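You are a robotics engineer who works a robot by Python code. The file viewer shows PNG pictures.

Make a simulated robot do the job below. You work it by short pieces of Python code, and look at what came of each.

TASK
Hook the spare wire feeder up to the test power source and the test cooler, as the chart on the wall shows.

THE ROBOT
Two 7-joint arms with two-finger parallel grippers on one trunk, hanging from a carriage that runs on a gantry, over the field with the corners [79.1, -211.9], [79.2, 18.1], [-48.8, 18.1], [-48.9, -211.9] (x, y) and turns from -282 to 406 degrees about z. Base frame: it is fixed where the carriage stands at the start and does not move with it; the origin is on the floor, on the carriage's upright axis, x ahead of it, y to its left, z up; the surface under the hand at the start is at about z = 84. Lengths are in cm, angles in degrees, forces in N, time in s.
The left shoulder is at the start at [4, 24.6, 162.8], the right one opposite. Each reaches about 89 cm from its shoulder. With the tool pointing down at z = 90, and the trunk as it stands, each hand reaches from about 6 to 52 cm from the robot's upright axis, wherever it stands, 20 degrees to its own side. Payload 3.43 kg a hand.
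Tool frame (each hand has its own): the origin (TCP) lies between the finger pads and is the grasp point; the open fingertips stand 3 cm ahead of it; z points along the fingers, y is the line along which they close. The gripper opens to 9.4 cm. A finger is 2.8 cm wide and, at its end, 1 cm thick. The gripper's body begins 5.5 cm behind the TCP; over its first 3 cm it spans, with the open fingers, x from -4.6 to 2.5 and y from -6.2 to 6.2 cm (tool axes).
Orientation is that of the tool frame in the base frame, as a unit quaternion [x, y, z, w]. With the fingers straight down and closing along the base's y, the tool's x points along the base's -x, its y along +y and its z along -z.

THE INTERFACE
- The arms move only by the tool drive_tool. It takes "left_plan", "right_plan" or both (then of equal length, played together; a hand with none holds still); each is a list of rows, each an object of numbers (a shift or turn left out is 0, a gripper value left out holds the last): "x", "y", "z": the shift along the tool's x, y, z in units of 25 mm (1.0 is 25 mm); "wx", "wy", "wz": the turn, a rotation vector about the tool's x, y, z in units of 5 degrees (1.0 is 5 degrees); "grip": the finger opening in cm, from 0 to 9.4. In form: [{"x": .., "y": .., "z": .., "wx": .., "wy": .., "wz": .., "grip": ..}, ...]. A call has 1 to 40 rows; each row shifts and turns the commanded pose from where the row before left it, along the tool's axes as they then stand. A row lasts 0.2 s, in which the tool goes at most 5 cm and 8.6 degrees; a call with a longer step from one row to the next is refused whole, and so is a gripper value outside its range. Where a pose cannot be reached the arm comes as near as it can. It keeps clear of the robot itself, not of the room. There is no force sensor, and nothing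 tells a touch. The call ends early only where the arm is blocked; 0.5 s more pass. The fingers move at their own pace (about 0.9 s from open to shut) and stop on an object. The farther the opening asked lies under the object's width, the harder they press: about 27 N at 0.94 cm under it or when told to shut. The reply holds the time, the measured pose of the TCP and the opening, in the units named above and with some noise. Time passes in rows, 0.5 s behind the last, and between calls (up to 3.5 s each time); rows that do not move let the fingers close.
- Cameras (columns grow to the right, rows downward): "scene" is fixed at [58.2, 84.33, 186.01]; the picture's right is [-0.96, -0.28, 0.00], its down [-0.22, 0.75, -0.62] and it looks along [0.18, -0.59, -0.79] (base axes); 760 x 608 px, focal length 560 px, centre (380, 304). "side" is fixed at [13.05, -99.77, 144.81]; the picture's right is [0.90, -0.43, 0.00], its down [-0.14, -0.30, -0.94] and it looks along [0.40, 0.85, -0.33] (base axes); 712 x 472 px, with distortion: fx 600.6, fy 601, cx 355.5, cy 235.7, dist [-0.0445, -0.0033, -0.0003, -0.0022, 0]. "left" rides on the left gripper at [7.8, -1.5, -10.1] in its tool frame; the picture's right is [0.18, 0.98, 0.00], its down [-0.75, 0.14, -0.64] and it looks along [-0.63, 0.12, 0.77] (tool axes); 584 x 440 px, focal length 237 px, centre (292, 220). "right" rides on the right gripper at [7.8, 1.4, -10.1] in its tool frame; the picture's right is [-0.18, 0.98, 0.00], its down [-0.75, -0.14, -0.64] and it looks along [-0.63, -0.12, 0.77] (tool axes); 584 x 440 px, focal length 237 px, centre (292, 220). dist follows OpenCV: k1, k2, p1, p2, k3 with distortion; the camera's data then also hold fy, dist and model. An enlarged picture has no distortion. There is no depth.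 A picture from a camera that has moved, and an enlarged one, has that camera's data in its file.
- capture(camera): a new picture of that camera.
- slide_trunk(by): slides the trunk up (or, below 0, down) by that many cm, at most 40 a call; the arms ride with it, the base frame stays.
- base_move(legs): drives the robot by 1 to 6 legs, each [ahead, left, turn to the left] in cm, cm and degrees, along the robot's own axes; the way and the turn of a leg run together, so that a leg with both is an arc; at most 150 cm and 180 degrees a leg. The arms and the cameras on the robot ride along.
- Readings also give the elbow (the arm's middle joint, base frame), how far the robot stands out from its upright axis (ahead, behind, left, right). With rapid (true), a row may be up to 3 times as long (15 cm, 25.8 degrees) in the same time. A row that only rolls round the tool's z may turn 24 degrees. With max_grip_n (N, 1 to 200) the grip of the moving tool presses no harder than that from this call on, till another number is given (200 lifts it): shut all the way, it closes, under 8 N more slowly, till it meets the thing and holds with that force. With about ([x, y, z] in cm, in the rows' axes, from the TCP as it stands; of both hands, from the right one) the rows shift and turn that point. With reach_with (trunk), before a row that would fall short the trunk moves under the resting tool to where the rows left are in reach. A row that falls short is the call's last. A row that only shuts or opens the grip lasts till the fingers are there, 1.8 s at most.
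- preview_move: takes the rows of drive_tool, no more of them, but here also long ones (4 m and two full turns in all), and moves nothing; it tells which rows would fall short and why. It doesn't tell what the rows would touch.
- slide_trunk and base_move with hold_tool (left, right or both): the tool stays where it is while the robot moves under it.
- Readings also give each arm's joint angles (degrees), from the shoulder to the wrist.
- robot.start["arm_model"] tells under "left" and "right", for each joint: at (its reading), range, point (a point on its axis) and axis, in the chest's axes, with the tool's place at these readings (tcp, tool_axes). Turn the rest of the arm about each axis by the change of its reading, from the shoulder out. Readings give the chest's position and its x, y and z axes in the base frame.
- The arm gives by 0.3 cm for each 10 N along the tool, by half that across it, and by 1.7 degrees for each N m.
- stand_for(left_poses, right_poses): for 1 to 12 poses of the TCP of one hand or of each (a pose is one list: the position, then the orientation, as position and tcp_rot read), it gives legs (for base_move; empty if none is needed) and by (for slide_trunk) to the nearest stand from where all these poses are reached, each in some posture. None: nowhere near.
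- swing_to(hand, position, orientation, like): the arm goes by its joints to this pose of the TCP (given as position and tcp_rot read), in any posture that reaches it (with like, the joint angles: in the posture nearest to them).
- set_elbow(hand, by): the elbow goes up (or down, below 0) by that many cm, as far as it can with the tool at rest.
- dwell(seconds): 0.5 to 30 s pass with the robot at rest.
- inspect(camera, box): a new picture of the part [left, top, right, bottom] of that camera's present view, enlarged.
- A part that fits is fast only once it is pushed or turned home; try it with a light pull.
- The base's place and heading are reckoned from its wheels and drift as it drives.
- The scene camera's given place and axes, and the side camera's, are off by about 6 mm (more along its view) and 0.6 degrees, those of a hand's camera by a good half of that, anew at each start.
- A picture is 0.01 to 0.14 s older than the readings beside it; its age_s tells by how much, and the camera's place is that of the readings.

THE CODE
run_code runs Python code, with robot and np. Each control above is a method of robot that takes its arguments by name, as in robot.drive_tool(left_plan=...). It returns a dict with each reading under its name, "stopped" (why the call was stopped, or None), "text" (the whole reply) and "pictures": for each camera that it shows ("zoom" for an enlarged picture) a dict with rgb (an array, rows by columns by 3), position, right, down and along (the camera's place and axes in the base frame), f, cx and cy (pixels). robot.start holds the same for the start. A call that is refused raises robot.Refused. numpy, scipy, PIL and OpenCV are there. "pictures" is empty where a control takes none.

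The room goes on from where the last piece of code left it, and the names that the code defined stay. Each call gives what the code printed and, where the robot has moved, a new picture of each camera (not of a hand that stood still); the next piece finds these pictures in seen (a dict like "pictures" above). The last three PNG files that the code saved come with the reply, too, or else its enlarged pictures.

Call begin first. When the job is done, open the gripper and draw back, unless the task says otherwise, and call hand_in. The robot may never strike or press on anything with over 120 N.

Request:
begin()

```text
The code runs in /workdir/runs/start0.
time: 0.0
left_position: [51.02, 29.44, 123.78]
left_tcp_rot: [-0.001, 1.0, 0.0, 0.0]
left_width: 9.41
left_joint angles: [69.6, 45.1, -80.4, 85.2, -83.7, -13.8, 128.1]
left_elbow: [28.74, 46.51, 154.38]
right_position: [60.81, -15.23, 130.13]
right_tcp_rot: [0.0, 1.0, 0.0, 0.0]
right_width: 9.41
right_joint angles: [39.1, -11.6, 7.5, 72.2, -34.7, -114.7, 33.6]
right_elbow: [27.35, -18.26, 138.84]
trunk travel left (down, up): [-78.1, 0.0]
robot x, y, heading: [0.08, 0.23, -0.1]
stands out: [66.3, 9.4, 54.0, 31.4]
chest position: [0.02, 0.11, 162.88]
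chest axes: [[1.0, 0.0, 0.0], [0.0, 1.0, 0.0], [0.0, 0.0, 1.0]]
at 0 s; pictures: scene, right, left, side
```

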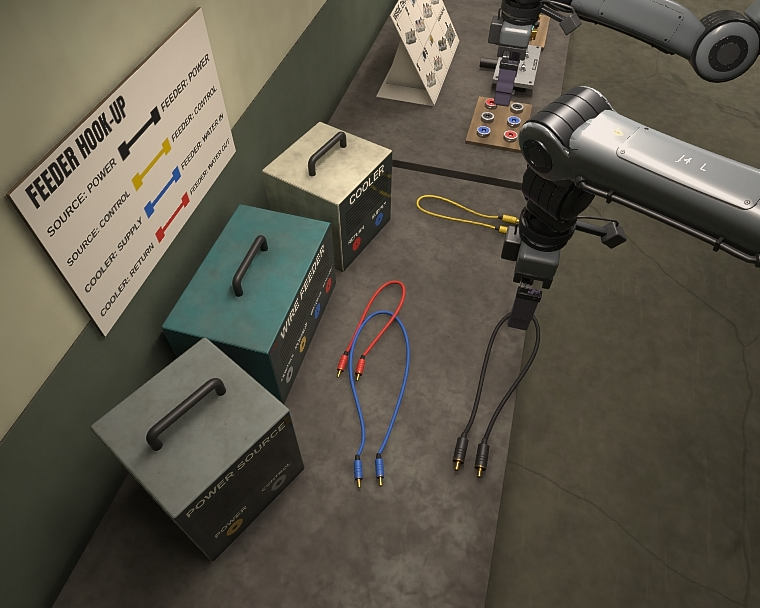

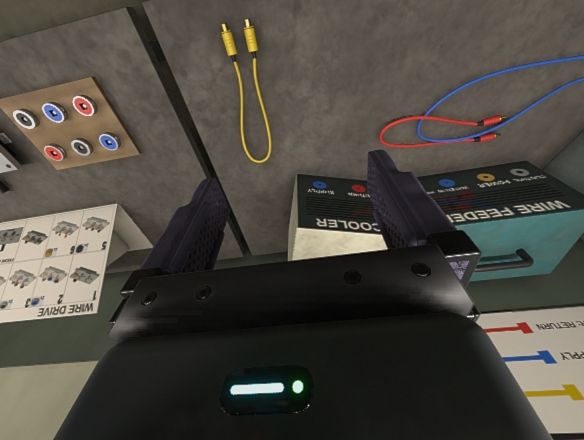

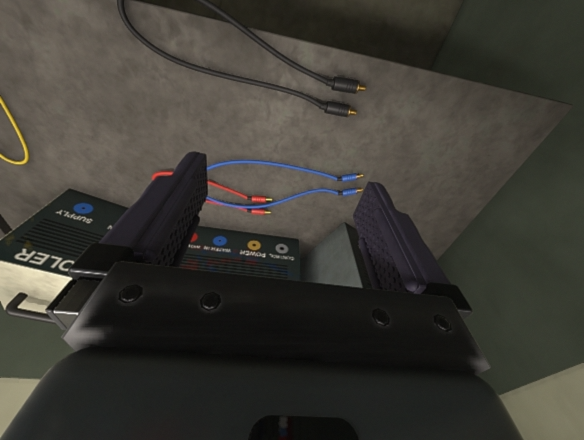

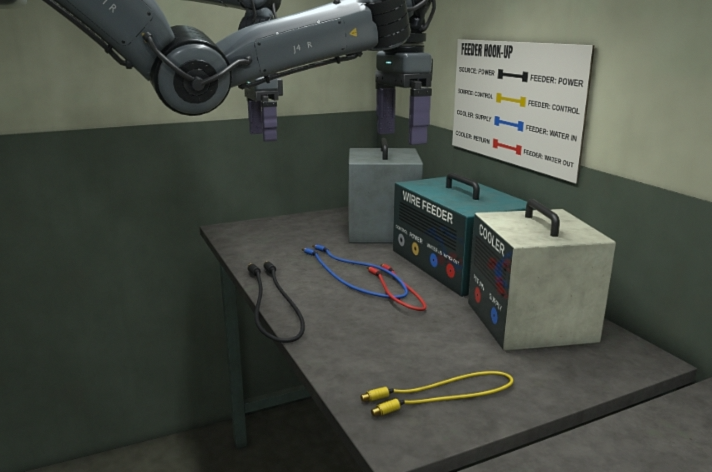

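```python
import numpy as np, cv2
from PIL import Image
print(robot.start.keys())
print(robot.start['arm_model'])
r=robot.inspect(camera='side',box=[440,25,610,195]); Image.fromarray(r['pictures']['zoom']['rgb']).save('a.png')
print({k:v for k,v in r['pictures']['zoom'].items() if k!='rgb'}, r['pictures']['zoom']['rgb'].shape)
r=robot.inspect(camera='side',box=[380,180,530,340]); Image.fromarray(r['pictures']['zoom']['rgb']).save('b.png')
r=robot.inspect(camera='scene',box=[160,410,320,570]); Image.fromarray(r['pictures']['zoom']['rgb']).save('c.png')
```

```text
dict_keys(['stopped', 'text', 'time', 'left_position', 'left_tcp_rot', 'left_width', 'left_joint angles', 'left_elbow', 'right_position', 'right_tcp_rot', 'right_width', 'right_joint angles', 'right_elbow', 'trunk travel left (down, up)', 'robot x, y, heading', 'stands out', 'chest position', 'chest axes', 'pictures', 'arm_model'])
{'left': {'at': [69.59, 45.08, -80.4, 85.16, -83.65, -13.76, 128.12], 'range': [[-66.0, 170.0], [-23.0, 147.0], [-147.0, 147.0], [2.0, 144.0], [-84.0, 84.0], [-115.0, 115.0], [-172.0, 172.0]], 'point': [[4.0, 17.32, 0.0], [4.0, 24.62, 0.0], [10.73, 31.81, -2.5], [28.65, 46.43, -8.61], [52.2, 30.87, -12.4], [51.05, 29.41, -19.99], [51.05, 29.41, -25.49]], 'axis': [[0.0, -1.0, 0.0], [0.3487, 0.0, 0.9372], [-0.6618, -0.7081, 0.2462], [-0.2331, -0.1178, -0.9653], [-0.5994, -0.7643, 0.238], [-0.7869, 0.6171, 0.0001], [0.0001, 0.0001, 1.0]], 'slides': [False, False, False, False, False, False, False], 'tcp': [51.05, 29.41, -38.99], 'tool_axes': [[-1.0, -0.0002, 0.0001], [-0.0002, 1.0, -0.0001], [-0.0001, -0.0001, -1.0]]}, 'right': {'at': [39.1, -11.64, 7.55, 72.25, -34.67, -114.73, 33.56], 'range': [[-66.0, 170.0], [-23.0, 147.0], [-147.0, 147.0], [2.0, 144.0], [-84.0, 84.0], [-115.0, 115.0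], [-172.0, 172.0]], 'point': [[4.0, -17.32, 0.0], [4.0, -24.62, 0.0], [10.28, -22.57, -7.72], [27.39, -18.19, -23.86], [55.0, -19.19, -16.96], [60.91, -15.26, -13.69], [60.91, -15.26, -19.19]], 'axis': [[0.0, -1.0, 0.0], [-0.7761, 0.0, -0.6307], [0.6177, 0.2017, -0.7601], [0.0242, -0.971, -0.238], [0.3486, 0.2313, -0.9083], [0.5529, -0.8332, 0.0], [0.0, 0.0, -1.0]], 'slides': [False, False, False, False, False, False, False], 'tcp': [60.91, -15.26, -32.69], 'tool_axes': [[-1.0, -0.0001, 0.0], [-0.0001, 1.0, 0.0], [0.0, 0.0, -1.0]]}}
{'position': array([ 13.05, -99.77, 144.81]), 'right': array([ 0.904 , -0.4274,  0.    ]), 'down': array([-0.142 , -0.3002, -0.9432]), 'along': array([ 0.4032,  0.8527, -0.3321]), 'f': 1645.6, 'cx': -115.0, 'cy': 586.1, 'age_s': 0.096} (475, 712, 3)
at 0 s; pictures: a.png, b.png, c.png
```

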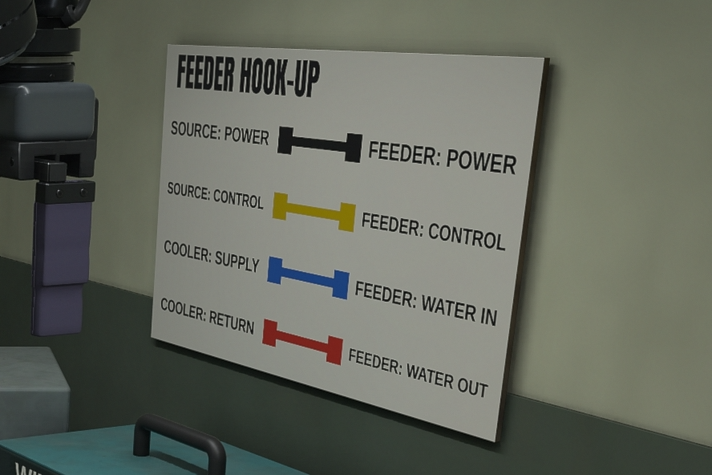

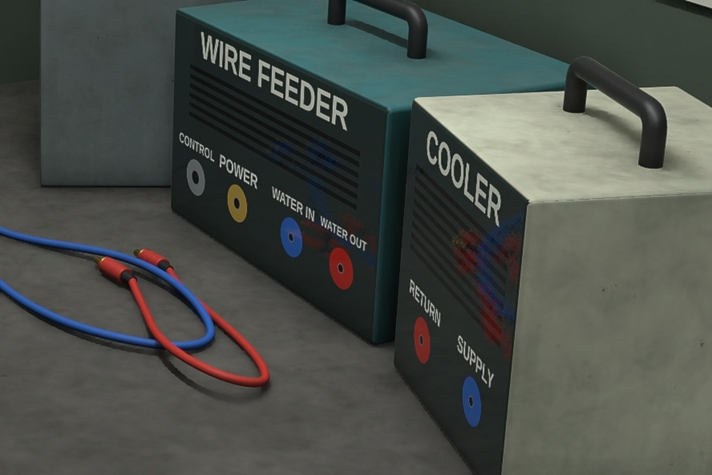

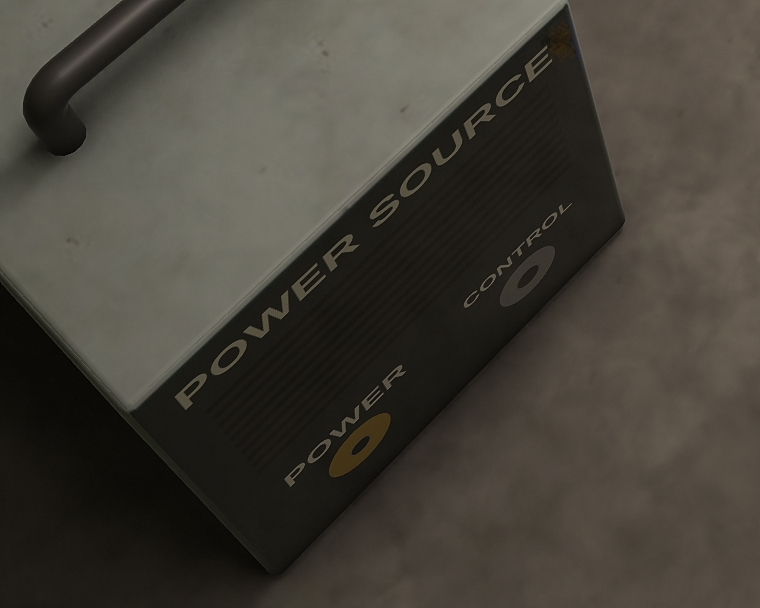

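```python
from scipy.spatial.transform import Rotation as Rot
P0=robot.start['pictures']
for k,v in P0.items(): print(k,{a:b for a,b in v.items() if a!='rgb'})
def zoom(cam,box,name=None):
    r=robot.inspect(camera=cam,box=[int(b) for b in box]); p=r['pictures']['zoom']
    if name: Image.fromarray(p['rgb']).save(name)
    return p
Z1=zoom('scene',[430,400,520,490],'a.png')
Z2=zoom('scene',[310,330,410,500],'b.png')
Z3=zoom('side',[340,370,430,430],'c.png')
```

```text
scene {'position': array([ 58.2 ,  84.33, 186.01]), 'right': array([-0.9589, -0.2836,  0.    ]), 'down': array([-0.2229,  0.7536, -0.6183]), 'along': array([ 0.1754, -0.593 , -0.7859]), 'f': 560.2, 'cx': 380.0, 'cy': 304.0, 'age_s': 0.104}
right {'position': array([ 53.15, -13.71, 140.21]), 'right': array([ 1.845e-01,  9.828e-01, -6.000e-04]), 'down': array([ 0.7547, -0.1413,  0.6407]), 'along': array([ 0.6295, -0.1187, -0.7678]), 'f': 236.7, 'cx': 292.0, 'cy': 220.0, 'age_s': 0.111}
left {'position': array([ 43.21,  27.89, 133.97]), 'right': array([-0.1832,  0.9831,  0.0011]), 'down': array([0.7545, 0.1399, 0.6412]), 'along': array([ 0.6302,  0.1183, -0.7674]), 'f': 236.7, 'cx': 292.0, 'cy': 220.0, 'age_s': 0.105}
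side {'position': array([ 13.05, -99.77, 144.81]), 'right': array([ 0.904 , -0.4274,  0.    ]), 'down': array([-0.142 , -0.3002, -0.9432]), 'along': array([ 0.4032,  0.8527, -0.3321]), 'f': 600.6, 'cx': 355.5, 'cy': 235.7, 'fy': 601.0, 'dist': array([-0.0445, -0.0033, -0.0003, -0.0022,  0.    ]), 'model': 'radial', 'age_s': 0.096}
at 0 s; pictures: a.png, b.png, c.png
```

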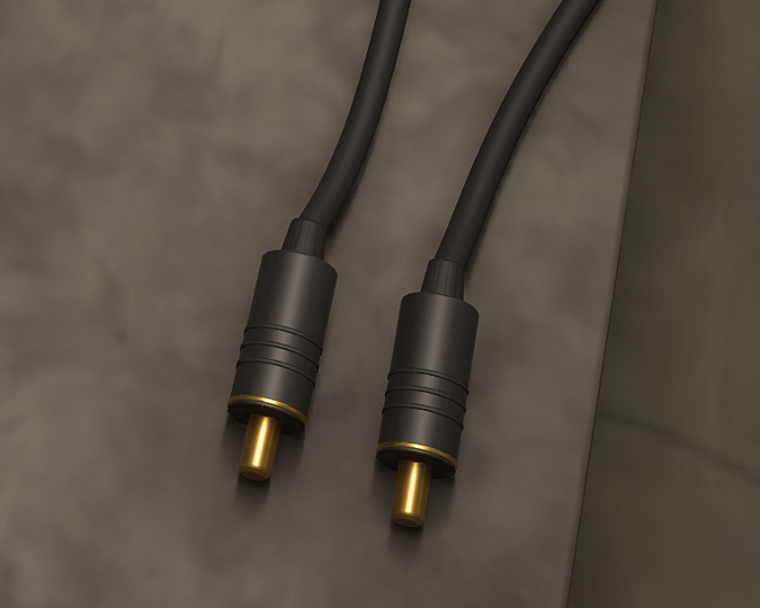

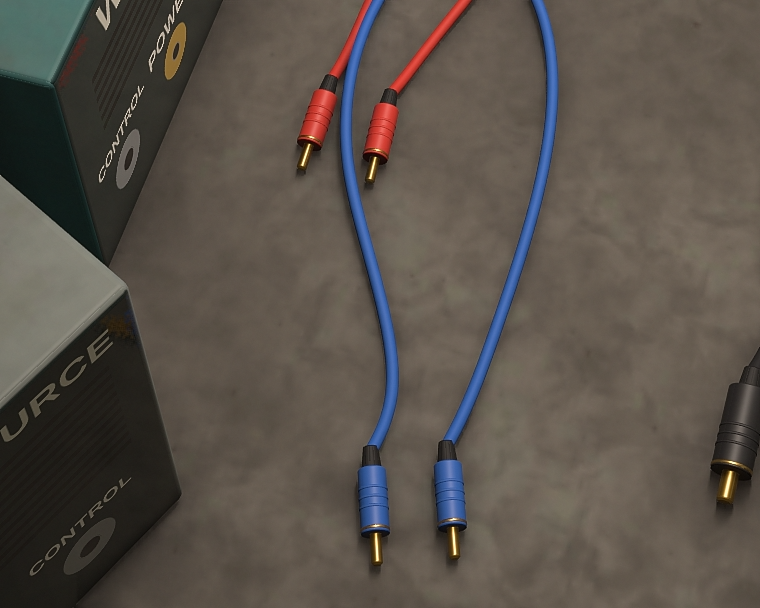

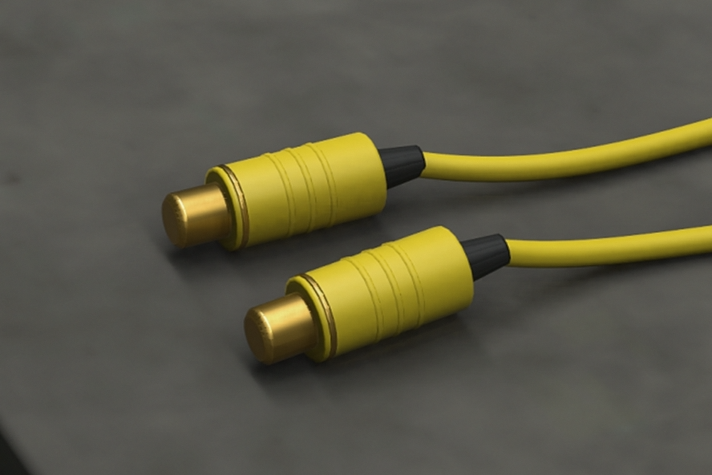

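```python
np.set_printoptions(precision=2,suppress=True,linewidth=160)
def ray(p,u,v):
    if 'dist' in p:
        K=np.array([[p['f'],0,p['cx']],[0,p['fy'],p['cy']],[0,0,1]])
        x,y=cv2.undistortPoints(np.array([[[u,v]]],float),K,np.array(p['dist']))[0,0]
    else:
        x=(u-p['cx'])/p['f']; y=(v-p['cy'])/p['f']
    d=np.array(p['along'])+x*np.array(p['right'])+y*np.array(p['down'])
    return np.array(p['position'],float),d/np.linalg.norm(d)
def onz(p,u,v,z):
    o,d=ray(p,u,v); return o+d*(z-o[2])/d[2]
def onplane(p,u,v,pt,n):
    o,d=ray(p,u,v); return o+d*np.dot(pt-o,n)/np.dot(d,n)
def tri(obs):
    A=np.zeros((3,3));b=np.zeros(3);rs=[]
    for p,u,v in obs:
        o,d=ray(p,u,v);M=np.eye(3)-np.outer(d,d);A+=M;b+=M@o;rs.append((o,M))
    X=np.linalg.solve(A,b)
    return X,np.array([np.linalg.norm(M@(X-o)) for o,M in rs])
def proj(p,X):
    d=np.asarray(X,float)-p['position']
    x=d@p['right']/(d@p['along']);y=d@p['down']/(d@p['along'])
    if 'dist' in p:
        k1,k2,p1,p2,k3=p['dist'];r2=x*x+y*y;s=1+k1*r2+k2*r2*r2
        x,y=x*s+2*p1*x*y+p2*(r2+2*x*x),y*s+p1*(r2+2*y*y)+2*p2*x*y
    return np.array([p['cx']+p['f']*x,p['cy']+p.get('fy',p['f'])*y]).T
S_side=zoom('side',[380,200,530,340],'a.png')
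S_sc=zoom('scene',[265,190,400,400],'b.png')
S_r=zoom('right',[280,140,560,240],'c.png')
```

```text
at 0 s; pictures: a.png, b.png, c.png
```

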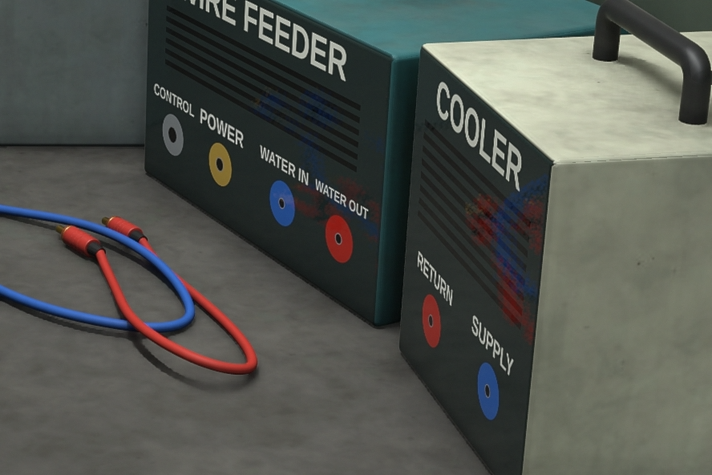

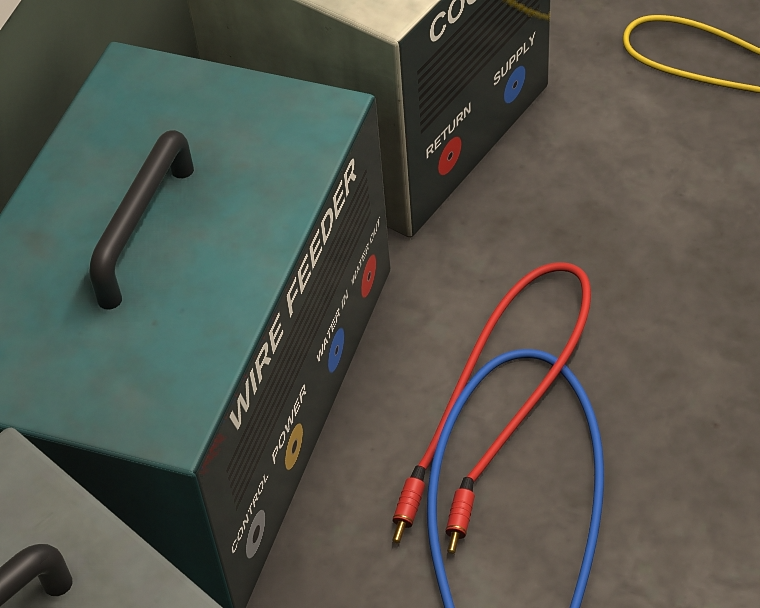

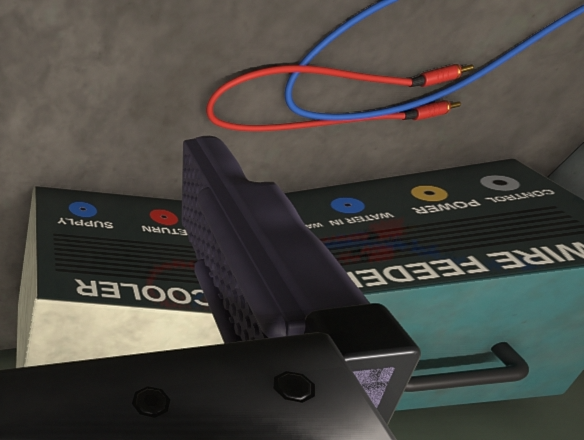

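```python
pts={'Fctl':[(S_side,173,135),(S_sc,255,534),(S_r,500,183)],
'Fpow':[(S_side,220,164),(S_sc,294,447),(S_r,429,193)],
'Fin':[(S_side,282,203),(S_sc,336,350),(S_r,347,205)],
'Fout':[(S_side,338,239),(S_sc,368,277)],
'Cret':[(S_side,431,320),(S_sc,450,156),(S_r,164,217)],
'Csup':[(S_side,488,391),(S_sc,514,85),(S_r,82,210)],
'Ftop1':[(S_side,391,56),(S_sc,374,96)],
'Fbot1':[(S_side,377,325),(S_sc,389,270)],
'Ctop1':[(S_side,423,44),(S_sc,399,42)],
'Cbot1':[(S_side,400,350),(S_sc,411,236)],
'redtip1':[(S_side,103,219),(S_sc,396,544),(S_r,460,103)],
'redtip2':[(S_side,58,228),(S_sc,451,553),(S_r,473,68)],
}
for k,v in pts.items(): print(k,*tri(v))
sc=P0['scene'];sd=P0['side']
for n,(u,v) in dict(blue1=(359,486),blue2=(381,485),blk1=(457,471),blk2=(480,477),yel1=(518,221),yel2=(509,231),yelloop=(417,204),blkloop=(520,311),blueloop=(383,312),redloop=(400,282),te1=(485,607),te2=(518,380)).items(): print(n,onz(sc,u,v,85))
for n,(u,v) in dict(yel1=(362,398),yel2=(373,413),blk1=(270,265),blk2=(252,267),corner=(201,228)).items(): print(n,onz(sd,u,v,85))
print('src bottom',onz(sc,212,561,84),onz(sc,303,467,84))
a=onz(sc,212,561,84);b=onz(sc,303,467,84);t=(b-a)/np.linalg.norm(b-a);n=np.array([t[1],-t[0],0]);print(n)
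print(onplane(sc,235,527,a,n),onplane(sc,279,483,a,n),onplane(sc,175,520,a,n),onplane(sc,288,412,a,n))
```

```text
Fctl [90.82 34.44 89.56] [0.54 1.18 0.68]
Fpow [90.83 26.99 89.53] [0.52 1.23 0.72]
Fin [90.91 18.03 89.48] [0.57 1.36 0.79]
Fout [91.34 10.53 89.55] [1.03 1.03]
Cret [88.8  -3.36 89.41] [0.64 1.55 0.91]
Csup [ 86.08 -12.98  89.32] [0.73 1.65 0.92]
Ftop1 [ 91.47   6.01 104.51] [0.95 0.95]
Fbot1 [91.63  5.67 84.82] [1.02 1.02]
Ctop1 [ 90.91   2.06 106.48] [0.84 0.84]
Cbot1 [90.96  1.78 84.82] [1.17 1.17]
redtip1 [82.28 30.04 85.25] [0.56 1.24 0.7 ]
redtip2 [78.27 29.73 85.42] [0.67 1.24 0.62]
blue1 [72.42 49.78 85.  ]
blue2 [68.62 48.46 85.  ]
blk1 [55.82 41.92 85.  ]
blk2 [51.52 41.84 85.  ]
yel1 [ 54.16 -28.35  85.  ]
yel2 [ 55.86 -24.01  85.  ]
yelloop [ 80.91 -27.26  85.  ]
blkloop [49.67  1.03 85.  ]
blueloop [79.44 10.13 85.  ]
redloop [78.08  0.42 85.  ]
te1 [46.94 62.82 85.  ]
te2 [47.63 19.22 85.  ]
yel1 [ 51.18 -21.75  85.  ]
yel2 [ 50.97 -26.31  85.  ]
blk1 [55.38 42.42 85.  ]
blk2 [50.69 43.1  85.  ]
corner [45.23 80.89 85.  ]
src bottom [92.6  68.86 84.  ] [83.8  48.97 84.  ]
[-0.91  0.4   0.  ]
[90.17 63.36 87.48] [86.05 54.06 87.15] [ 92.59  68.82 106.03] [ 83.78  48.94 106.15]
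at 0 s; pictures: none, as the robot has not moved
```

```python
from scipy.optimize import least_squares
ST=dict(robot.start)
def upd(r):
    for k,v in r.items():
        if k not in('pictures',): ST[k]=v
    if r.get('stopped'): print('STOPPED:',r['stopped'])
    return r
def pose(h): return np.array(ST[h+'_position'],float),Rot.from_quat(ST[h+'_tcp_rot']).as_matrix()
def Rz(a): return Rot.from_euler('z',a,degrees=True).as_matrix()
def ori(yaw,tilt,roll=0):
    a=np.radians(tilt)
    z=np.array([np.sin(a),0,-np.cos(a)]);x=np.array([-np.cos(a),0,-np.sin(a)]);y=np.cross(z,x)
    return Rz(yaw)@Rot.from_euler('x',roll,degrees=True).as_matrix()@np.c_[x,y,z]
def quat(R): return [float(v) for v in Rot.from_matrix(R).as_quat()]
def mkrows(p0,R0,way,step=2.0,astep=6.0):
    rows=[];p=np.array(p0,float);R=R0
    for (p1,R1) in way:
        p1=np.array(p1,float)
        rv=Rot.from_matrix(R.T@R1).as_rotvec()
        n=int(max(1,np.ceil(np.linalg.norm(p1-p)/step),np.ceil(np.degrees(np.linalg.norm(rv))/astep)))
        dp=(p1-p)/n;dR=Rot.from_rotvec(rv/n).as_matrix();w=np.degrees(rv/n)/5
        for i in range(n):
            d=R.T@dp/2.5
            rows.append(dict(x=float(d[0]),y=float(d[1]),z=float(d[2]),wx=float(w[0]),wy=float(w[1]),wz=float(w[2])))
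            R=R@dR
        p=p1;R=R1
    return rows
def drive(h,rows,**kw):
    for i in range(0,len(rows),40):
        r=upd(robot.drive_tool(**{h+'_plan':rows[i:i+40]},**kw))
        if r.get('stopped'): print(r['text']);break
    return r
def go(h,way,step=2.0,astep=6.0,grip=None,**kw):
    p,R=pose(h);rows=mkrows(p,R,way,step,astep)
    if grip is not None: rows[0]['grip']=grip
    r=drive(h,rows,**kw)
    p,R=pose(h)
    print(h,'at',p,'err',p-way[-1][0],'rot err',np.degrees(Rot.from_matrix(R@way[-1][1].T).as_rotvec()),'w',ST[h+'_width'],'j',ST[h+'_joint angles'])
    return r
def prev(h,way,step=4,astep=8):
    p,R=pose(h);rows=mkrows(p,R,way,step,astep)
    return robot.preview_move(**{h+'_plan':rows[:40]})['text']
AM=robot.start['arm_model']
def fk(h,q):
    m=AM[h];R=np.eye(3);t=np.zeros(3);P=[]
    for i in range(7):
        a=np.array(m['axis'][i]);c=np.array(m['point'][i]);P.append(R@c+t)
        Ri=Rot.from_rotvec(a*np.radians(q[i]-m['at'][i])).as_matrix()
        t=R@(c-Ri@c)+t;R=R@Ri
    return R@np.array(m['tcp'])+t,R@np.array(m['tool_axes']).T,np.array(P)
def ik(h,p,R,chest,head,q0=None,w=0.3):
    rg=np.array(AM[h]['range']);mid=rg.mean(1);half=(rg[:,1]-rg[:,0])/2
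    H=Rz(head);pl=H.T@(np.array(p)-chest);Rl=H.T@R
    def f(q):
        a,B,_=fk(h,q)
        return np.r_[a-pl,30*Rot.from_matrix(B@Rl.T).as_rotvec(),w*((q-mid)/half)**3]
    s=least_squares(f,mid if q0 is None else np.clip(q0,rg[:,0]+.1,rg[:,1]-.1),bounds=(rg[:,0],rg[:,1]))
    e=np.linalg.norm(s.fun[:6]);mar=np.min(half-abs(s.x-mid))
    return s.x,e,mar,(H@fk(h,s.x)[2].T).T+chest
for chest in ([35,15,150],[40,15,140],[45,15,150],[45,0,150],[55,15,150]):
    print(chest)
    for nm,p,R in [('red',[80,24,87],ori(90,30)),('blue',[70,44,87],ori(85,30)),('blk',[53,37,87],ori(85,30)),('Fout',[87,10,91],ori(0,30)),('Csup',[82,-12,91],ori(-16,30)),('Fctl',[87,34,91],ori(0,30)),('Spow',[86,62,91],ori(24,30))]:
        for h in('right','left'):
            q,e,m,P=ik(h,p,R,np.array(chest),0)
            if e<0.3: print('  ',nm,h,q.round(),round(m),P[3].round())
```

```text
[35, 15, 150]
   red right [ 43.  -2. -80.  38. -42.  -6.  19.] 21 [ 62.  -6. 125.]
   red left [ 26.  -7. -55.  42.  27. -86. 113.] 16 [ 55.  33. 121.]
   blue left [  3.  24. -50.  82.  43. -85.  92.] 30 [ 43.  51. 118.]
   blk right [ 10.  -2. -79.  69. -15. -42.  10.] 21 [ 46.  -5. 117.]
   blk left [-29. -12. -21.  91.  77. -39.  33.] 7 [ 26.  32. 120.]
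   Fout right [ 27.  15. -64.  71.  -6. -56.  70.] 38 [ 55. -15. 121.]
   Fout left [ 33.   1. -72.  57.  -6. -57.  78.] 24 [ 58.  37. 122.]
   Csup right [  6.  34. -40.  89.  -5. -55.  68.] 55 [ 44. -27. 121.]
   Fctl left [ 18.  28. -49.  80. -13. -49.  64.] 51 [ 50.  54. 121.]
   Spow left [  6.  37. -17.  71. -20. -41.  65.] 60 [ 45.  59. 123.]
[40, 15, 140]
   red right [ 46.  14. -82.  78. -48. -20.  42.] 36 [ 68. -15. 117.]
   red left [  23.    9.  -66.   80.   28. -111.  119.] 4 [ 59.  42. 109.]
   blue right [ 31. -15. -76.  60. -38. -41.  32.] 8 [ 61.   2. 113.]
   blue left [-12. -23.  -1. 104.  84. -38.  -5.] 0 [ 40.  26. 109.]
   blk right [  6.   3. -81.  93. -16. -60.  13.] 26 [ 48.  -8. 106.]
   blk left [-45. -20. -22. 117.  81. -30.  14.] 3 [ 24.  27. 116.]
   Fout right [ 21.  21. -57.  98. -13. -74.  72.] 41 [ 57. -20. 110.]
   Fout left [ 28.   9. -67.  86.  -8. -77.  75.] 32 [ 61.  42. 111.]
   Csup right [ -3.  43. -31. 113. -22. -68.  83.] 31 [ 45. -32. 114.]
   Csup left [ 35. -22. -79.  52.  -9. -67.  74.] 1 [ 62.  24. 116.]
   Fctl right [ 36. -14. -74.  59.  -9. -74.  83.] 9 [ 64.   1. 115.]
   Fctl left [ 10.  35. -38. 105. -29. -64.  76.] 39 [ 51.  58. 112.]
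   Spow left [ -9.  40.   3.  97. -38. -53.  75.] 46 [ 43.  61. 114.]
[45, 15, 150]
   red right [ 28.  10. -73.  66. -39. -25.  18.] 33 [ 66. -12. 121.]
   red left [ 16.   3. -69.  63.  42. -96. 111.] 19 [ 60.  39. 118.]
   blue right [ 20. -20. -76.  42. -20. -33.  11.] 3 [ 60.   5. 121.]
   blue left [ -3.  35. -61.  94.  45. -87. 104.] 28 [ 49.  57. 121.]
   blk right [ -2.  -1. -83.  74.   1. -44.  -3.] 22 [ 48.  -6. 116.]
   blk left [-42.  -7. -26.  97.  73. -35.  44.] 11 [ 29.  34. 123.]
   Fout right [ 13.  19. -65.  87.  17. -62.  51.] 42 [ 57. -18. 118.]
   Fout left [ 22.   7. -77.  75.  15. -66.  63.] 30 [ 62.  41. 119.]
   Csup right [ -2.  45. -52. 102.   9. -56.  71.] 42 [ 50. -32. 124.]
   Fctl right [ 31. -18. -85.  44.   2. -62.  83.] 5 [ 65.   4. 123.]
   Fctl left [  6.  36. -52.  96.  -0. -53.  60.] 48 [ 54.  58. 121.]
   Spow left [ -6.  54. -30.  89. -14. -38.  86.] 55 [ 49.  66. 129.]
[45, 0, 150]
   red right [ 29. -20. -63.  30. -32. -26.   1.] 3 [ 65. -10. 124.]
   red left [  8.  20. -57.  78.  43. -91. 100.] 24 [ 55.  34. 118.]
   blue left [-25.  24. -15.  93.  38. -68.  73.] 41 [ 39.  38. 120.]
   blk left [-24.  50. -63. 104.  50. -73. 113.] 34 [ 40.  49. 127.]
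   Fout right [ 26.  -0. -81.  67.   9. -66.  73.] 23 [ 64. -21. 120.]
   Fout left [  9.  25. -59.  91.  12. -59.  51.] 48 [ 56.  36. 119.]
   Csup right [  6.  25. -67.  95.  39. -66.  48.] 45 [ 54. -36. 118.]
   Csup left [ 21.   3. -82.  74.  13. -62.  55.] 26 [ 62.  23. 118.]
   Fctl left [  3.  53. -46.  94. -12. -37.  72.] 50 [ 52.  50. 128.]
   Spow left [ -6.  55. -17.  68. -23. -19.  76.] 60 [ 50.  52. 130.]
[55, 15, 150]
   red right [ 14.  15. -70.  81. -33. -36.  12.] 38 [ 68. -16. 118.]
   red left [  12.   12.  -81.   78.   42. -101.  124.] 14 [ 67.  43. 117.]
   blue right [  9. -15. -82.  55.  -9. -40.   7.] 8 [ 64.   2. 118.]
   blue left [-35.  -2. -19.  98.  70. -45.  39.] 14 [ 42.  37. 120.]
   blk right [-12.  -1. -88.  72.  17. -41. -14.] 22 [ 52.  -6. 117.]
   blk left [-52.   0. -33.  96.  71. -32.  59.] 13 [ 34.  38. 127.]
   Fout right [  3.  21. -73.  96.  44. -61.  33.] 40 [ 62. -19. 117.]
   Fout left [ 16.   9. -89.  84.  42. -69.  48.] 32 [ 68.  42. 117.]
   Csup right [ -6.  52. -67. 110.  33. -55.  64.] 34 [ 58. -35. 127.]
   Csup left [ 21. -23. -98.  48.  13. -63.  71.] 0 [ 69.  24. 122.]
   Fctl right [ 24. -13. -95.  59.  16. -72.  80.] 10 [ 72.   1. 120.]
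   Fctl left [ -2.  43. -63. 106.  20. -54.  53.] 38 [ 60.  61. 123.]
   Spow left [ -5.  71. -57. 100.   4. -37.  99.] 44 [ 60.  71. 136.]
at 0 s; pictures: none, as the robot has not moved
```

```python
def chest(): return np.array(ST['chest position'],float),ST['robot x, y, heading'][2]
def swing(h,p,R,like=None):
    if like is None:
        c,hd=chest();like,e,m,_=ik(h,p,R,c,hd)
    r=upd(robot.swing_to(hand=h,position=[float(v) for v in p],orientation=quat(R),like=[float(v) for v in like]))
    print(h,ST[h+'_position'],ST[h+'_joint angles'],ST[h+'_elbow'])
swing('right',[30,-18,120],ori(0,20))
swing('left',[28,28,120],ori(0,20))
r=upd(robot.base_move(legs=[[38,8,0]]));print(r['text'])
```

```text
right [29.9, -18.01, 119.96] [-14.3, 35.5, -43.3, 134.9, 40.3, -86.3, 13.4] [-0.86, -42.55, 134.38]
left [27.95, 28.01, 119.97] [16.2, 73.2, -57.0, 137.7, -52.8, -54.6, 126.7] [9.41, 56.38, 151.83]
STOPPED: stopped in leg 1: the robot was blocked (the scanner: something stands in the base's way); the commanded pose is now the measured one
time: 11.8
left_position: [56.96, 34.49, 120.05]
left_tcp_rot: [-0.003, 0.985, 0.001, 0.175]
left_width: 9.41
left_joint angles: [16.1, 73.3, -57.1, 137.7, -52.6, -54.6, 126.5]
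left_elbow: [37.83, 62.51, 151.24]
right_position: [59.25, -11.56, 119.95]
right_tcp_rot: [-0.003, 0.985, -0.001, 0.175]
right_width: 9.41
right_joint angles: [-14.0, 35.6, -43.7, 134.8, 40.6, -86.5, 13.4]
right_elbow: [28.37, -36.21, 134.58]
trunk travel left (down, up): [-78.1, 0.0]
robot x, y, heading: [29.26, 6.44, 0.4]
stands out: [32.4, 9.4, 63.7, 50.7]
chest position: [29.13, 6.24, 162.76]
chest axes: [[1.0, 0.0063, 0.0], [-0.0063, 1.0, 0.0], [0.0, 0.0, 1.0]]
stopped in leg 1: the robot was blocked (the scanner: something stands in the base's way); the commanded pose is now the measured one
at 12 s; pictures: scene, right, left, side
```

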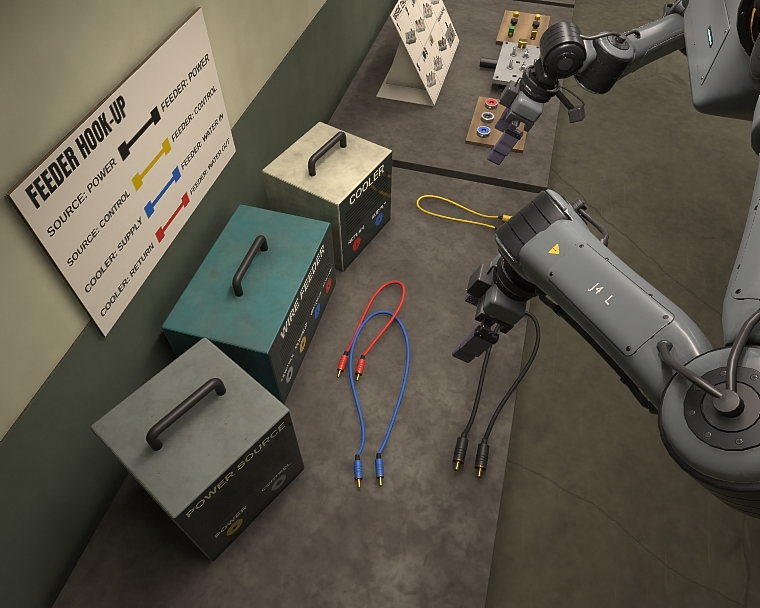

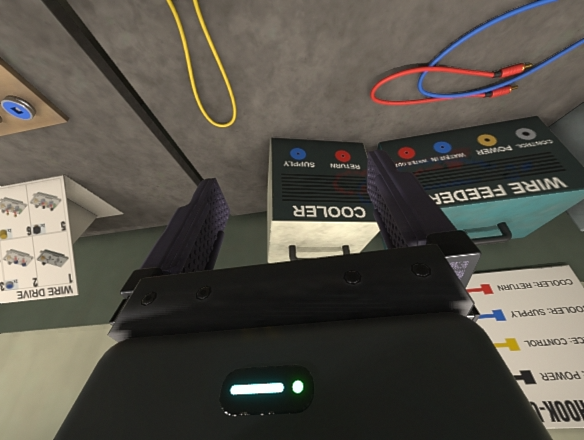

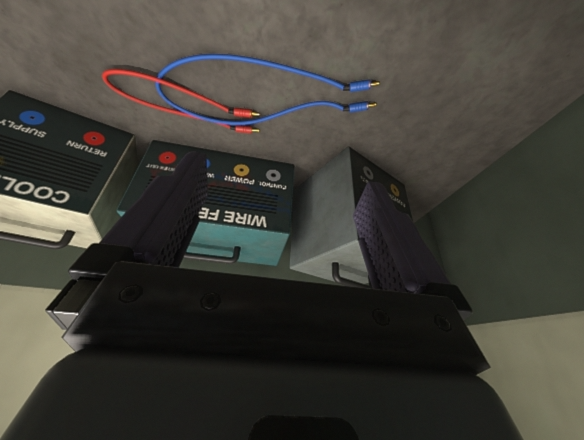

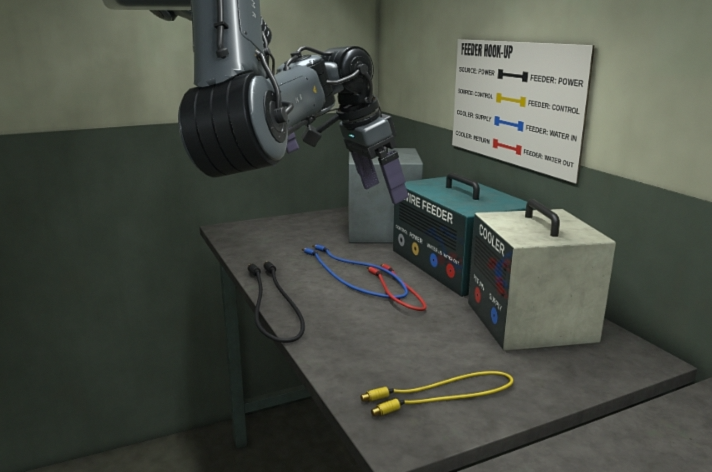

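```python
for ch in ([29,6,140],[29,6,130],[29,17,140],[29,17,130]):
    print(ch)
    for nm,p,R in [('red',[80,24,87],ori(90,30)),('blue',[70,44,87],ori(85,30)),('blk',[53,37,87],ori(85,30)),('Fout',[88,10,91],ori(0,30)),('Csup',[83,-12,91],ori(-16,30)),('Fctl',[88,34,91],ori(0,30)),('Spow',[87,62,91],ori(24,30))]:
        for h in('right','left'):
            q,e,m,P=ik(h,p,R,np.array(ch),0)
            if e<0.3: print('  ',nm,h,q.round(),round(m),P[3].round())
```

```text
[29, 6, 140]
   red right [  62.  -18. -113.   28.  -37.   17.   54.] 5 [ 60.  -5. 124.]
   red left [  29.    8.  -53.   64.   35. -100.   97.] 15 [ 51.  33. 111.]
   blue left [  3.  32. -32.  94.  32. -93.  85.] 22 [ 37.  47. 111.]
   blk right [ 22. -16. -77.  64. -31. -48.  26.] 7 [ 46.  -6. 111.]
   blk left [ -1.  50. -63. 117.  36. -99. 115.] 16 [ 34.  55. 116.]
   Fout right [ 42.   2. -62.  61. -26. -63.  85.] 25 [ 57. -17. 116.]
   Fout left [ 37.  12. -56.  72. -29. -63.  82.] 35 [ 55.  35. 114.]
   Csup right [ 19.  25. -40.  91. -21. -72.  78.] 43 [ 46. -31. 111.]
   Csup left [ 43. -13. -69.  49. -22. -57.  75.] 10 [ 56.  20. 117.]
   Fctl left [ 22.  32. -29.  81. -39. -51.  68.] 45 [ 47.  47. 114.]
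   Spow left [ 19.  35.   1.  62. -36. -47.  53.] 48 [ 45.  50. 115.]
[29, 6, 130]
   red right [ 68.  -6. -92.  52. -52.   0.  52.] 17 [ 64. -12. 117.]
   red left [  28.   13.  -43.   84.    7. -115.  116.] 0 [ 51.  36. 102.]
   blue left [   0.   35.  -21.  110.   13. -107.   95.] 8 [ 36.  49. 102.]
   blk right [ 29. -17. -74.  77. -53. -57.  50.] 6 [ 49.  -6. 103.]
   Fout right [ 39.   1. -46.  75. -38. -78.  83.] 24 [ 56. -17. 105.]
   Fout left [ 31.   7. -36.  85. -39. -80.  74.] 30 [ 53.  33. 102.]
   Csup right [ 14.  17. -31. 105.  19. -88.  30.] 27 [ 44. -27.  99.]
   Csup left [ 45. -11. -58.  64. -39. -71.  83.] 12 [ 57.  21. 108.]
   Fctl left [ 54.  49. -67.  93. -56. -38. 113.] 28 [ 54.  54. 117.]
   Spow left [ 21.  24.  25.  76. -44. -69.  40.] 40 [ 46.  46. 103.]
[29, 17, 140]
   red right [ 56.   6. -86.  52. -49.  -2.  35.] 29 [ 61.  -8. 121.]
   red left [ 34.  -6. -56.  49.  31. -99. 106.] 16 [ 53.  35. 113.]
   blue right [ 42. -20. -70.  38. -42. -27.  27.] 3 [ 54.   7. 118.]
   blue left [  12.   29.  -50.   94.   28. -101.  102.] 14 [ 42.  56. 110.]
   blk right [ 21.   3. -75.  87. -39. -50.  33.] 26 [ 46.  -6. 109.]
   Fout right [ 35.  16. -53.  75. -30. -62.  81.] 39 [ 54. -14. 114.]
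   Fout left [ 43.  -3. -64.  56. -24. -62.  85.] 20 [ 57.  37. 116.]
   Csup right [ 12.  32. -25.  93. -31. -64.  76.] 51 [ 42. -24. 112.]
   Fctl left [ 28.  25. -42.  81. -33. -58.  74.] 48 [ 50.  54. 113.]
   Spow left [ 16.  34. -10.  76. -34. -55.  67.] 50 [ 44.  60. 113.]
[29, 17, 130]
   red right [ 68.  13. -92.  72. -52.  -0.  53.] 32 [ 64. -12. 117.]
   blue right [ 58. -14. -85.  59. -53. -21.  60.] 9 [ 60.   3. 113.]
   blue left [   9.   29.  -36.  110.    6. -115.  111.] 0 [ 40.  56. 100.]
   blk right [ 48.   1. -91. 100. -56. -43.  79.] 24 [ 58.  -5. 107.]
   Fout right [ 28.   9. -31.  88. -39. -80.  71.] 32 [ 51. -11. 102.]
   Fout left [ 42.  -3. -50.  70. -37. -77.  86.] 20 [ 57.  38. 106.]
   Csup right [  8.  12.   0. 106. -34. -83.  52.] 32 [ 41. -15.  98.]
   Fctl right [ 50. -17. -57.  49. -27. -72.  84.] 6 [ 58.   5. 111.]
   Fctl left [ 20.  11. -14.  94. -43. -78.  58.] 34 [ 47.  47. 100.]
   Spow left [ 16.  19.  15.  89. -43. -76.  52.] 39 [ 45.  53. 100.]
at 12 s; pictures: none, as the robot has not moved
```

```python
r=upd(robot.slide_trunk(by=-18));print(r['text'])
go('left',[([66,30,102],ori(0,20))])
go('right',[([66,-8,102],ori(-5,20))])
```

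```text
time: 14.6
left_position: [56.84, 34.39, 102.07]
left_tcp_rot: [-0.003, 0.985, 0.001, 0.175]
left_width: 9.41
left_joint angles: [16.3, 73.4, -57.2, 137.8, -52.8, -54.5, 126.8]
left_elbow: [37.65, 62.39, 133.54]
right_position: [59.31, -11.57, 102.06]
right_tcp_rot: [-0.003, 0.985, -0.001, 0.175]
right_width: 9.41
right_joint angles: [-14.0, 35.6, -43.6, 134.9, 40.5, -86.5, 13.5]
right_elbow: [28.6, -36.34, 116.24]
trunk travel left (down, up): [-60.1, 18.0]
robot x, y, heading: [29.26, 6.44, 0.4]
stands out: [32.3, 9.4, 63.7, 50.7]
chest position: [29.19, 6.18, 144.82]
chest axes: [[1.0, 0.0063, 0.0], [-0.0063, 1.0, 0.0001], [0.0, -0.0001, 1.0]]
left at [ 66.13  29.99 101.96] err [ 0.13 -0.01 -0.04] rot err [-0.05 -0.04 -0.36] w 9.41 j [31.0, 54.7, -57.0, 124.2, -75.4, -52.0, 138.2]
right at [ 65.8   -8.11 101.76] err [-0.2  -0.11 -0.24] rot err [ 0.21  0.16 -0.09] w 9.41 j [-0.6, 27.4, -46.4, 124.2, 37.3, -92.5, 20.1]
at 17 s; pictures: scene, right, left, side
```

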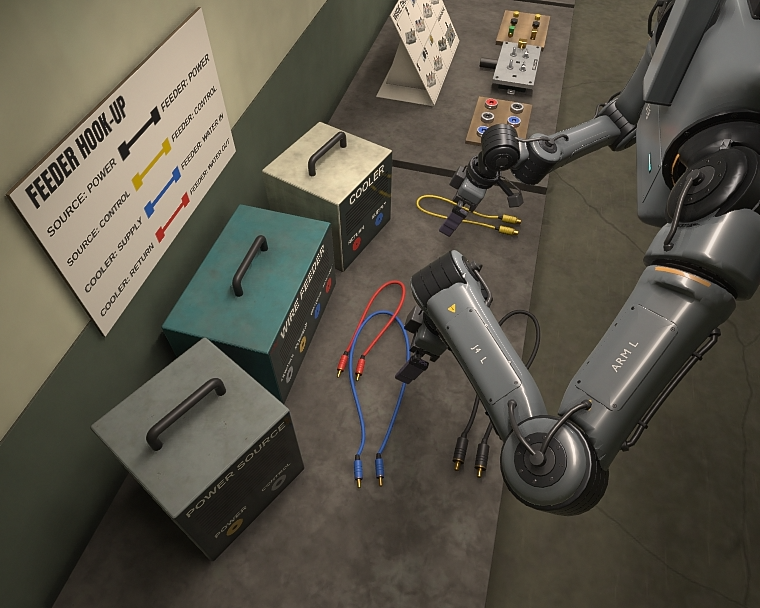

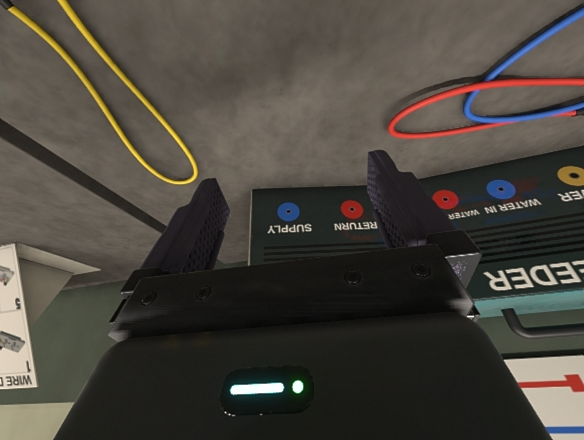

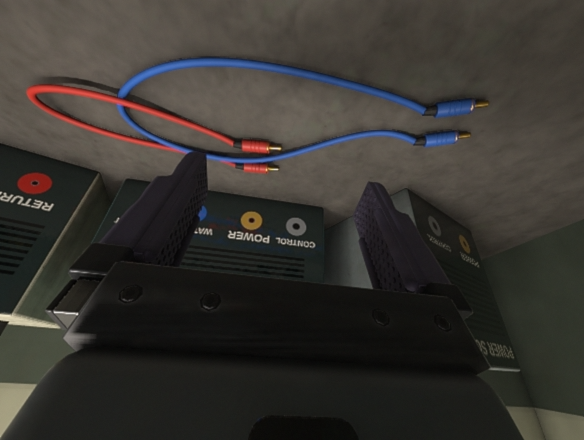

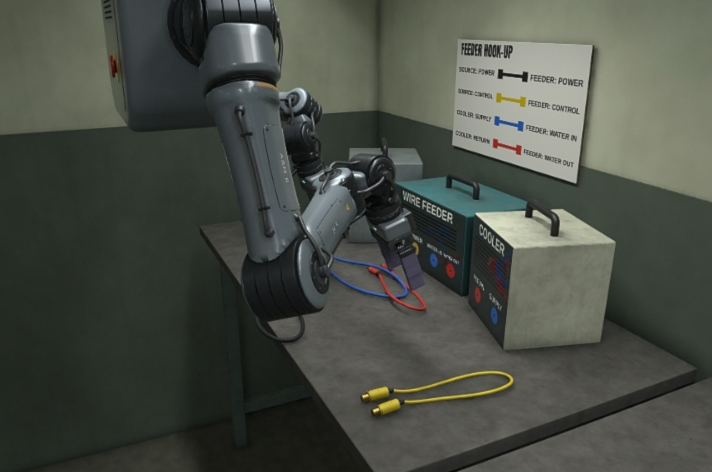

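```python
SOCK=dict(Fctl=[90.8,34.4,89.3],Fpow=[90.8,27,89.3],Fin=[90.9,18,89.3],Fout=[91,10.5,89.3],Cret=[88.8,-3.4,89.3],Csup=[86.1,-13,89.3],Sctl=[85.5,53,89.3],Spow=[89.6,62,89.3])
SOCK={k:np.array(v,float) for k,v in SOCK.items()}
YAW=dict(F=0,C=-15.8,S=24)
def zoomat(cam,X,half,view=None):
    if view is None: view=robot.capture(camera=cam)['pictures'][cam]
    u,v=proj(view,X);H,W=view['rgb'].shape[:2]
    dep=(X-view['position'])@view['along'];s=max(half*view['f']/dep,H/12)
    if dep<0 or not(8<u<W-8 and 8<v<H-8): return None
    r=robot.inspect(camera=cam,box=[int(max(0,u-s)),int(max(0,v-s)),int(min(W,u+s)),int(min(H,v+s))])
    upd(r)
    return r['pictures']['zoom']
def rect(p,X,yaw,half=4,res=40):
    t=Rz(yaw)@np.array([0,-1,0.]);g=np.arange(-half*res,half*res+1)/res
    A,B=np.meshgrid(g,g);Wp=X+A[...,None]*t+B[...,None]*np.array([0,0,-1.])
    uv=proj(p,Wp.reshape(-1,3)).reshape(len(g),len(g),2).astype(np.float32)
    return cv2.remap(p['rgb'],uv[...,0],uv[...,1],cv2.INTER_LINEAR)
r=robot.capture(camera='left');print(r.keys());vl=r['pictures']['left']
print(robot.inspect(camera='left',box=[200,200,300,300]).keys())
ims=[]
for cam,ks in (('left',['Fctl','Fpow','Cret','Sctl','Spow']),('right',['Csup','Cret','Fout','Fin','Fpow'])):
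    row=[]
    for k in ks:
        z=zoomat(cam,SOCK[k],4);row.append(rect(z,SOCK[k],YAW[k[0]]))
    ims.append(np.hstack(row))
Image.fromarray(np.vstack(ims)).save('a.png')
```

```text
dict_keys(['stopped', 'text', 'taken', 'pictures'])
dict_keys(['stopped', 'text', '4.40 times; it has an f, cx and cy of its own', 'pictures'])
at 17 s; pictures: a.png
```

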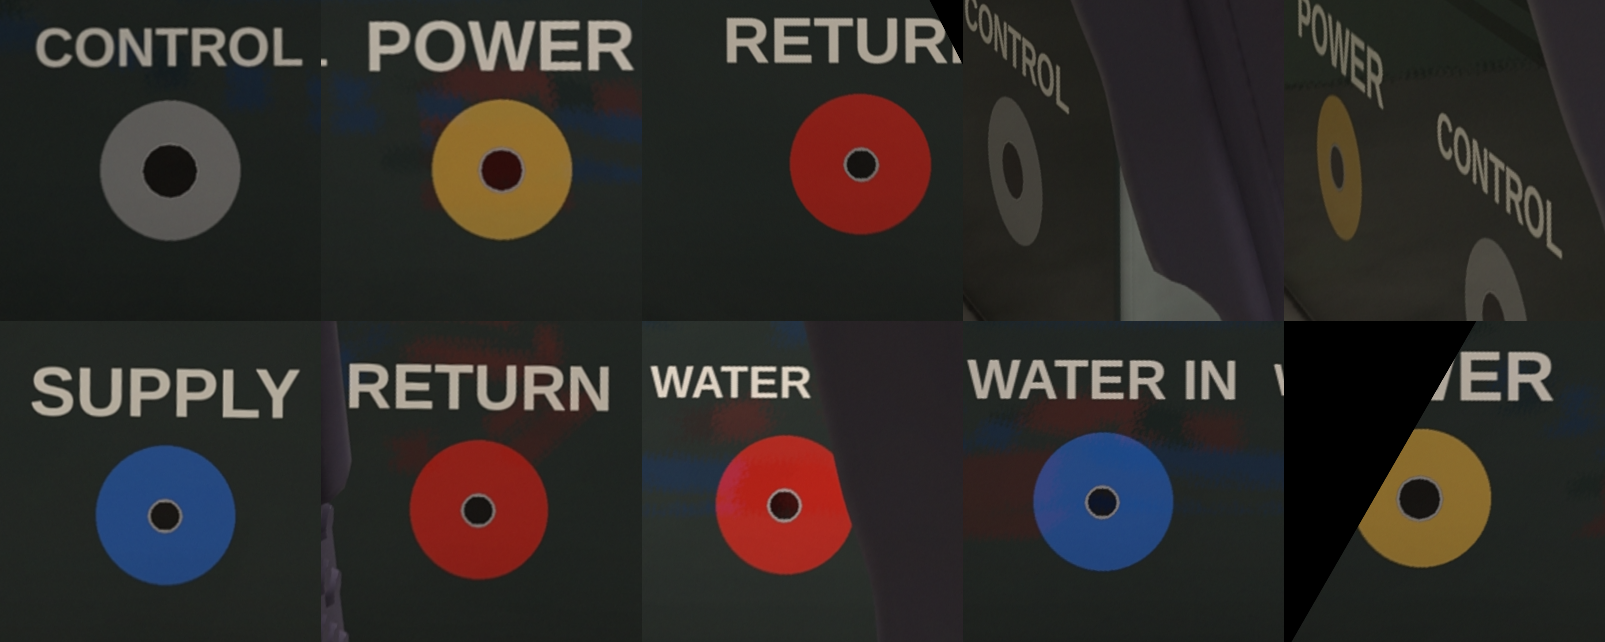

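```python
from scipy import ndimage as ndi
YAW['S']=-24
SOCK['Sctl']=np.array([85.3,52.5,89.2]);SOCK['Spow']=np.array([89.2,61.5,89.2])
def findring(p,X,yaw,half=4,res=40,R0=1.75):
    im=rect(p,X,yaw,half,res).astype(np.float32);g=ndi.gaussian_filter(im.max(2),1.2)
    n=len(g);yy,xx=np.mgrid[-85:86,-85:86];rr=np.hypot(xx,yy)/res
    T=((rr<R0-.08)&(rr>R0-.5)).astype(np.float32);T2=((rr>R0+.08)&(rr<R0+.35)).astype(np.float32);T=T/T.sum()-T2/T2.sum()
    sc_=cv2.filter2D(g,-1,T);m=60;s=sc_[m:-m,m:-m];cy,cx=np.unravel_index(s.argmax(),s.shape);c=np.array([cx+m,cy+m],float)
    th=np.arange(90)*2*np.pi/90;rs=np.arange(R0*res-12,R0*res+12,.25)
    for it in range(2):
        V=ndi.map_coordinates(g,[c[1]+np.outer(np.sin(th),rs),c[0]+np.outer(np.cos(th),rs)],order=1)
        D=-np.gradient(V,axis=1);D=ndi.gaussian_filter1d(D,3,axis=1);re=rs[D.argmax(1)]
        A=np.c_[np.ones(90),np.cos(th),np.sin(th),np.cos(2*th),np.sin(2*th)]
        s=least_squares(lambda a:A@a-re,[R0*res,0,0,0,0],loss='cauchy',f_scale=.5)
        c=c+s.x[1:3]
    inl=np.mean(abs(s.fun)<1.2)
    t=Rz(yaw)@np.array([0,-1,0.]);Xc=X+(c[0]-half*res)/res*t+(c[1]-half*res)/res*np.array([0,0,-1.])
    return Xc,s.x[0]/res,inl,s.x[3:]/res
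def camM(p): return np.c_[p['right'],p['down'],p['along']]
OBS=[]
def survey(cam,keys=None,verbose=True):
    view=robot.capture(camera=cam)['pictures'][cam];out=[];zs=[]
    for k in keys or SOCK:
        z=zoomat(cam,SOCK[k],4,view)
        if z is None: continue
        zs.append(z)
        Xc,rad,inl,el=findring(z,SOCK[k],YAW[k[0]])
        if inl>.9:
            d=camM(z).T@(Xc-z['position']);out.append(dict(cam=cam,k=k,uv=d[:2]/d[2],dep=d[2],rad=rad,el=el))
            if verbose: print(cam,k,Xc,round(rad,3),el,'dep',round(d[2],1))
    zs.append(view)
    pos=np.mean([z['position'] for z in zs],0);M=Rot.from_matrix([camM(z) for z in zs]).mean().as_matrix()
    if verbose: print('pos sd',np.std([z['position'] for z in zs],0))
    for o in out: o['pos']=pos;o['M']=M
    OBS.extend(out);return out
survey('left');survey('right')
go('right',[([58,-22,108],ori(0,20))]);survey('right')
for p,R in [([76,28,96],ori(0,30)),([76,14,96],ori(0,30)),([72,16,106],ori(0,10))]:
    go('left',[(p,R)]);survey('left')
```

```text
left Fctl [90.8  34.15 89.05] 1.75 [0. 0.] dep 40.9
left Fpow [90.8  26.49 89.07] 1.749 [-0.  0.] dep 40.0
left Cret [88.41 -4.79 89.21] 1.757 [0.   0.01] dep 34.3
pos sd [0. 0. 0.]
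right Fin [90.9  18.5  88.79] 1.736 [ 0.01 -0.  ] dep 35.4
right Cret [88.82 -3.34 88.59] 1.73 [-0.01  0.  ] dep 37.9
right Csup [ 86.07 -13.12  88.45] 1.741 [0. 0.] dep 37.5
pos sd [0. 0. 0.]
right at [ 58.62 -21.14 107.7 ] err [ 0.62  0.86 -0.3 ] rot err [-0.43 -0.15 -0.19] w 9.41 j [-13.6, 44.6, -38.2, 143.8, 83.2, -96.4, -27.1]
right Fin [90.9  18.55 88.71] 1.735 [ 0. -0.] dep 45.0
right Fout [91.   11.01 88.62] 1.736 [ 0. -0.] dep 46.1
right Csup [ 86.13 -12.91  88.31] 1.739 [-0.01  0.01] dep 45.0
pos sd [0. 0. 0.]
left at [76.04 27.87 95.86] err [ 0.04 -0.13 -0.14] rot err [-0.11 -0.13 -0.03] w 9.41 j [31.6, 48.3, -65.0, 105.4, -36.1, -54.7, 103.2]
left Fctl [90.8  34.48 89.11] 1.774 [0. 0.] dep 29.8
left Fpow [90.8  26.7  89.12] 1.774 [0. 0.] dep 28.9
left Fout [91.    9.37 89.07] 1.799 [0. 0.] dep 27.1
pos sd [0. 0. 0.]
left at [75.99 13.98 96.02] err [-0.01 -0.02  0.02] rot err [-0.11 -0.13 -0.03] w 9.41 j [32.8, 28.0, -66.1, 98.7, -40.5, -68.8, 106.7]
left Fctl [90.8  34.83 89.19] 1.749 [-0.  0.] dep 31.4
left Fin [90.9  17.97 89.18] 1.765 [0. 0.] dep 29.5
left Fout [91.   10.21 89.15] 1.773 [0. 0.] dep 28.7
left Cret [88.54 -4.33 89.23] 1.771 [0.   0.01] dep 24.6
pos sd [0. 0. 0.]
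left at [ 71.99  15.94 106.16] err [-0.01 -0.06  0.16] rot err [-0.03  0.36  0.34] w 9.41 j [3.0, -3.3, -18.4, 113.3, -16.3, -108.7, 33.4]
left Fpow [90.8  27.04 88.85] 1.755 [-0.  0.] dep 39.6
left Fin [90.9  17.82 88.77] 1.768 [0. 0.] dep 38.6
left Fout [91.   10.05 88.69] 1.774 [-0.  0.] dep 37.7
left Cret [88.51 -4.43 88.84] 1.768 [0.   0.01] dep 34.0
left Csup [ 85.67 -14.53  88.71] 1.788 [0.01 0.01] dep 30.7
pos sd [0. 0. 0.]
at 26 s; pictures: scene, right, left, side, 084_zoom.png, 085_zoom.png, 086_zoom.png
```

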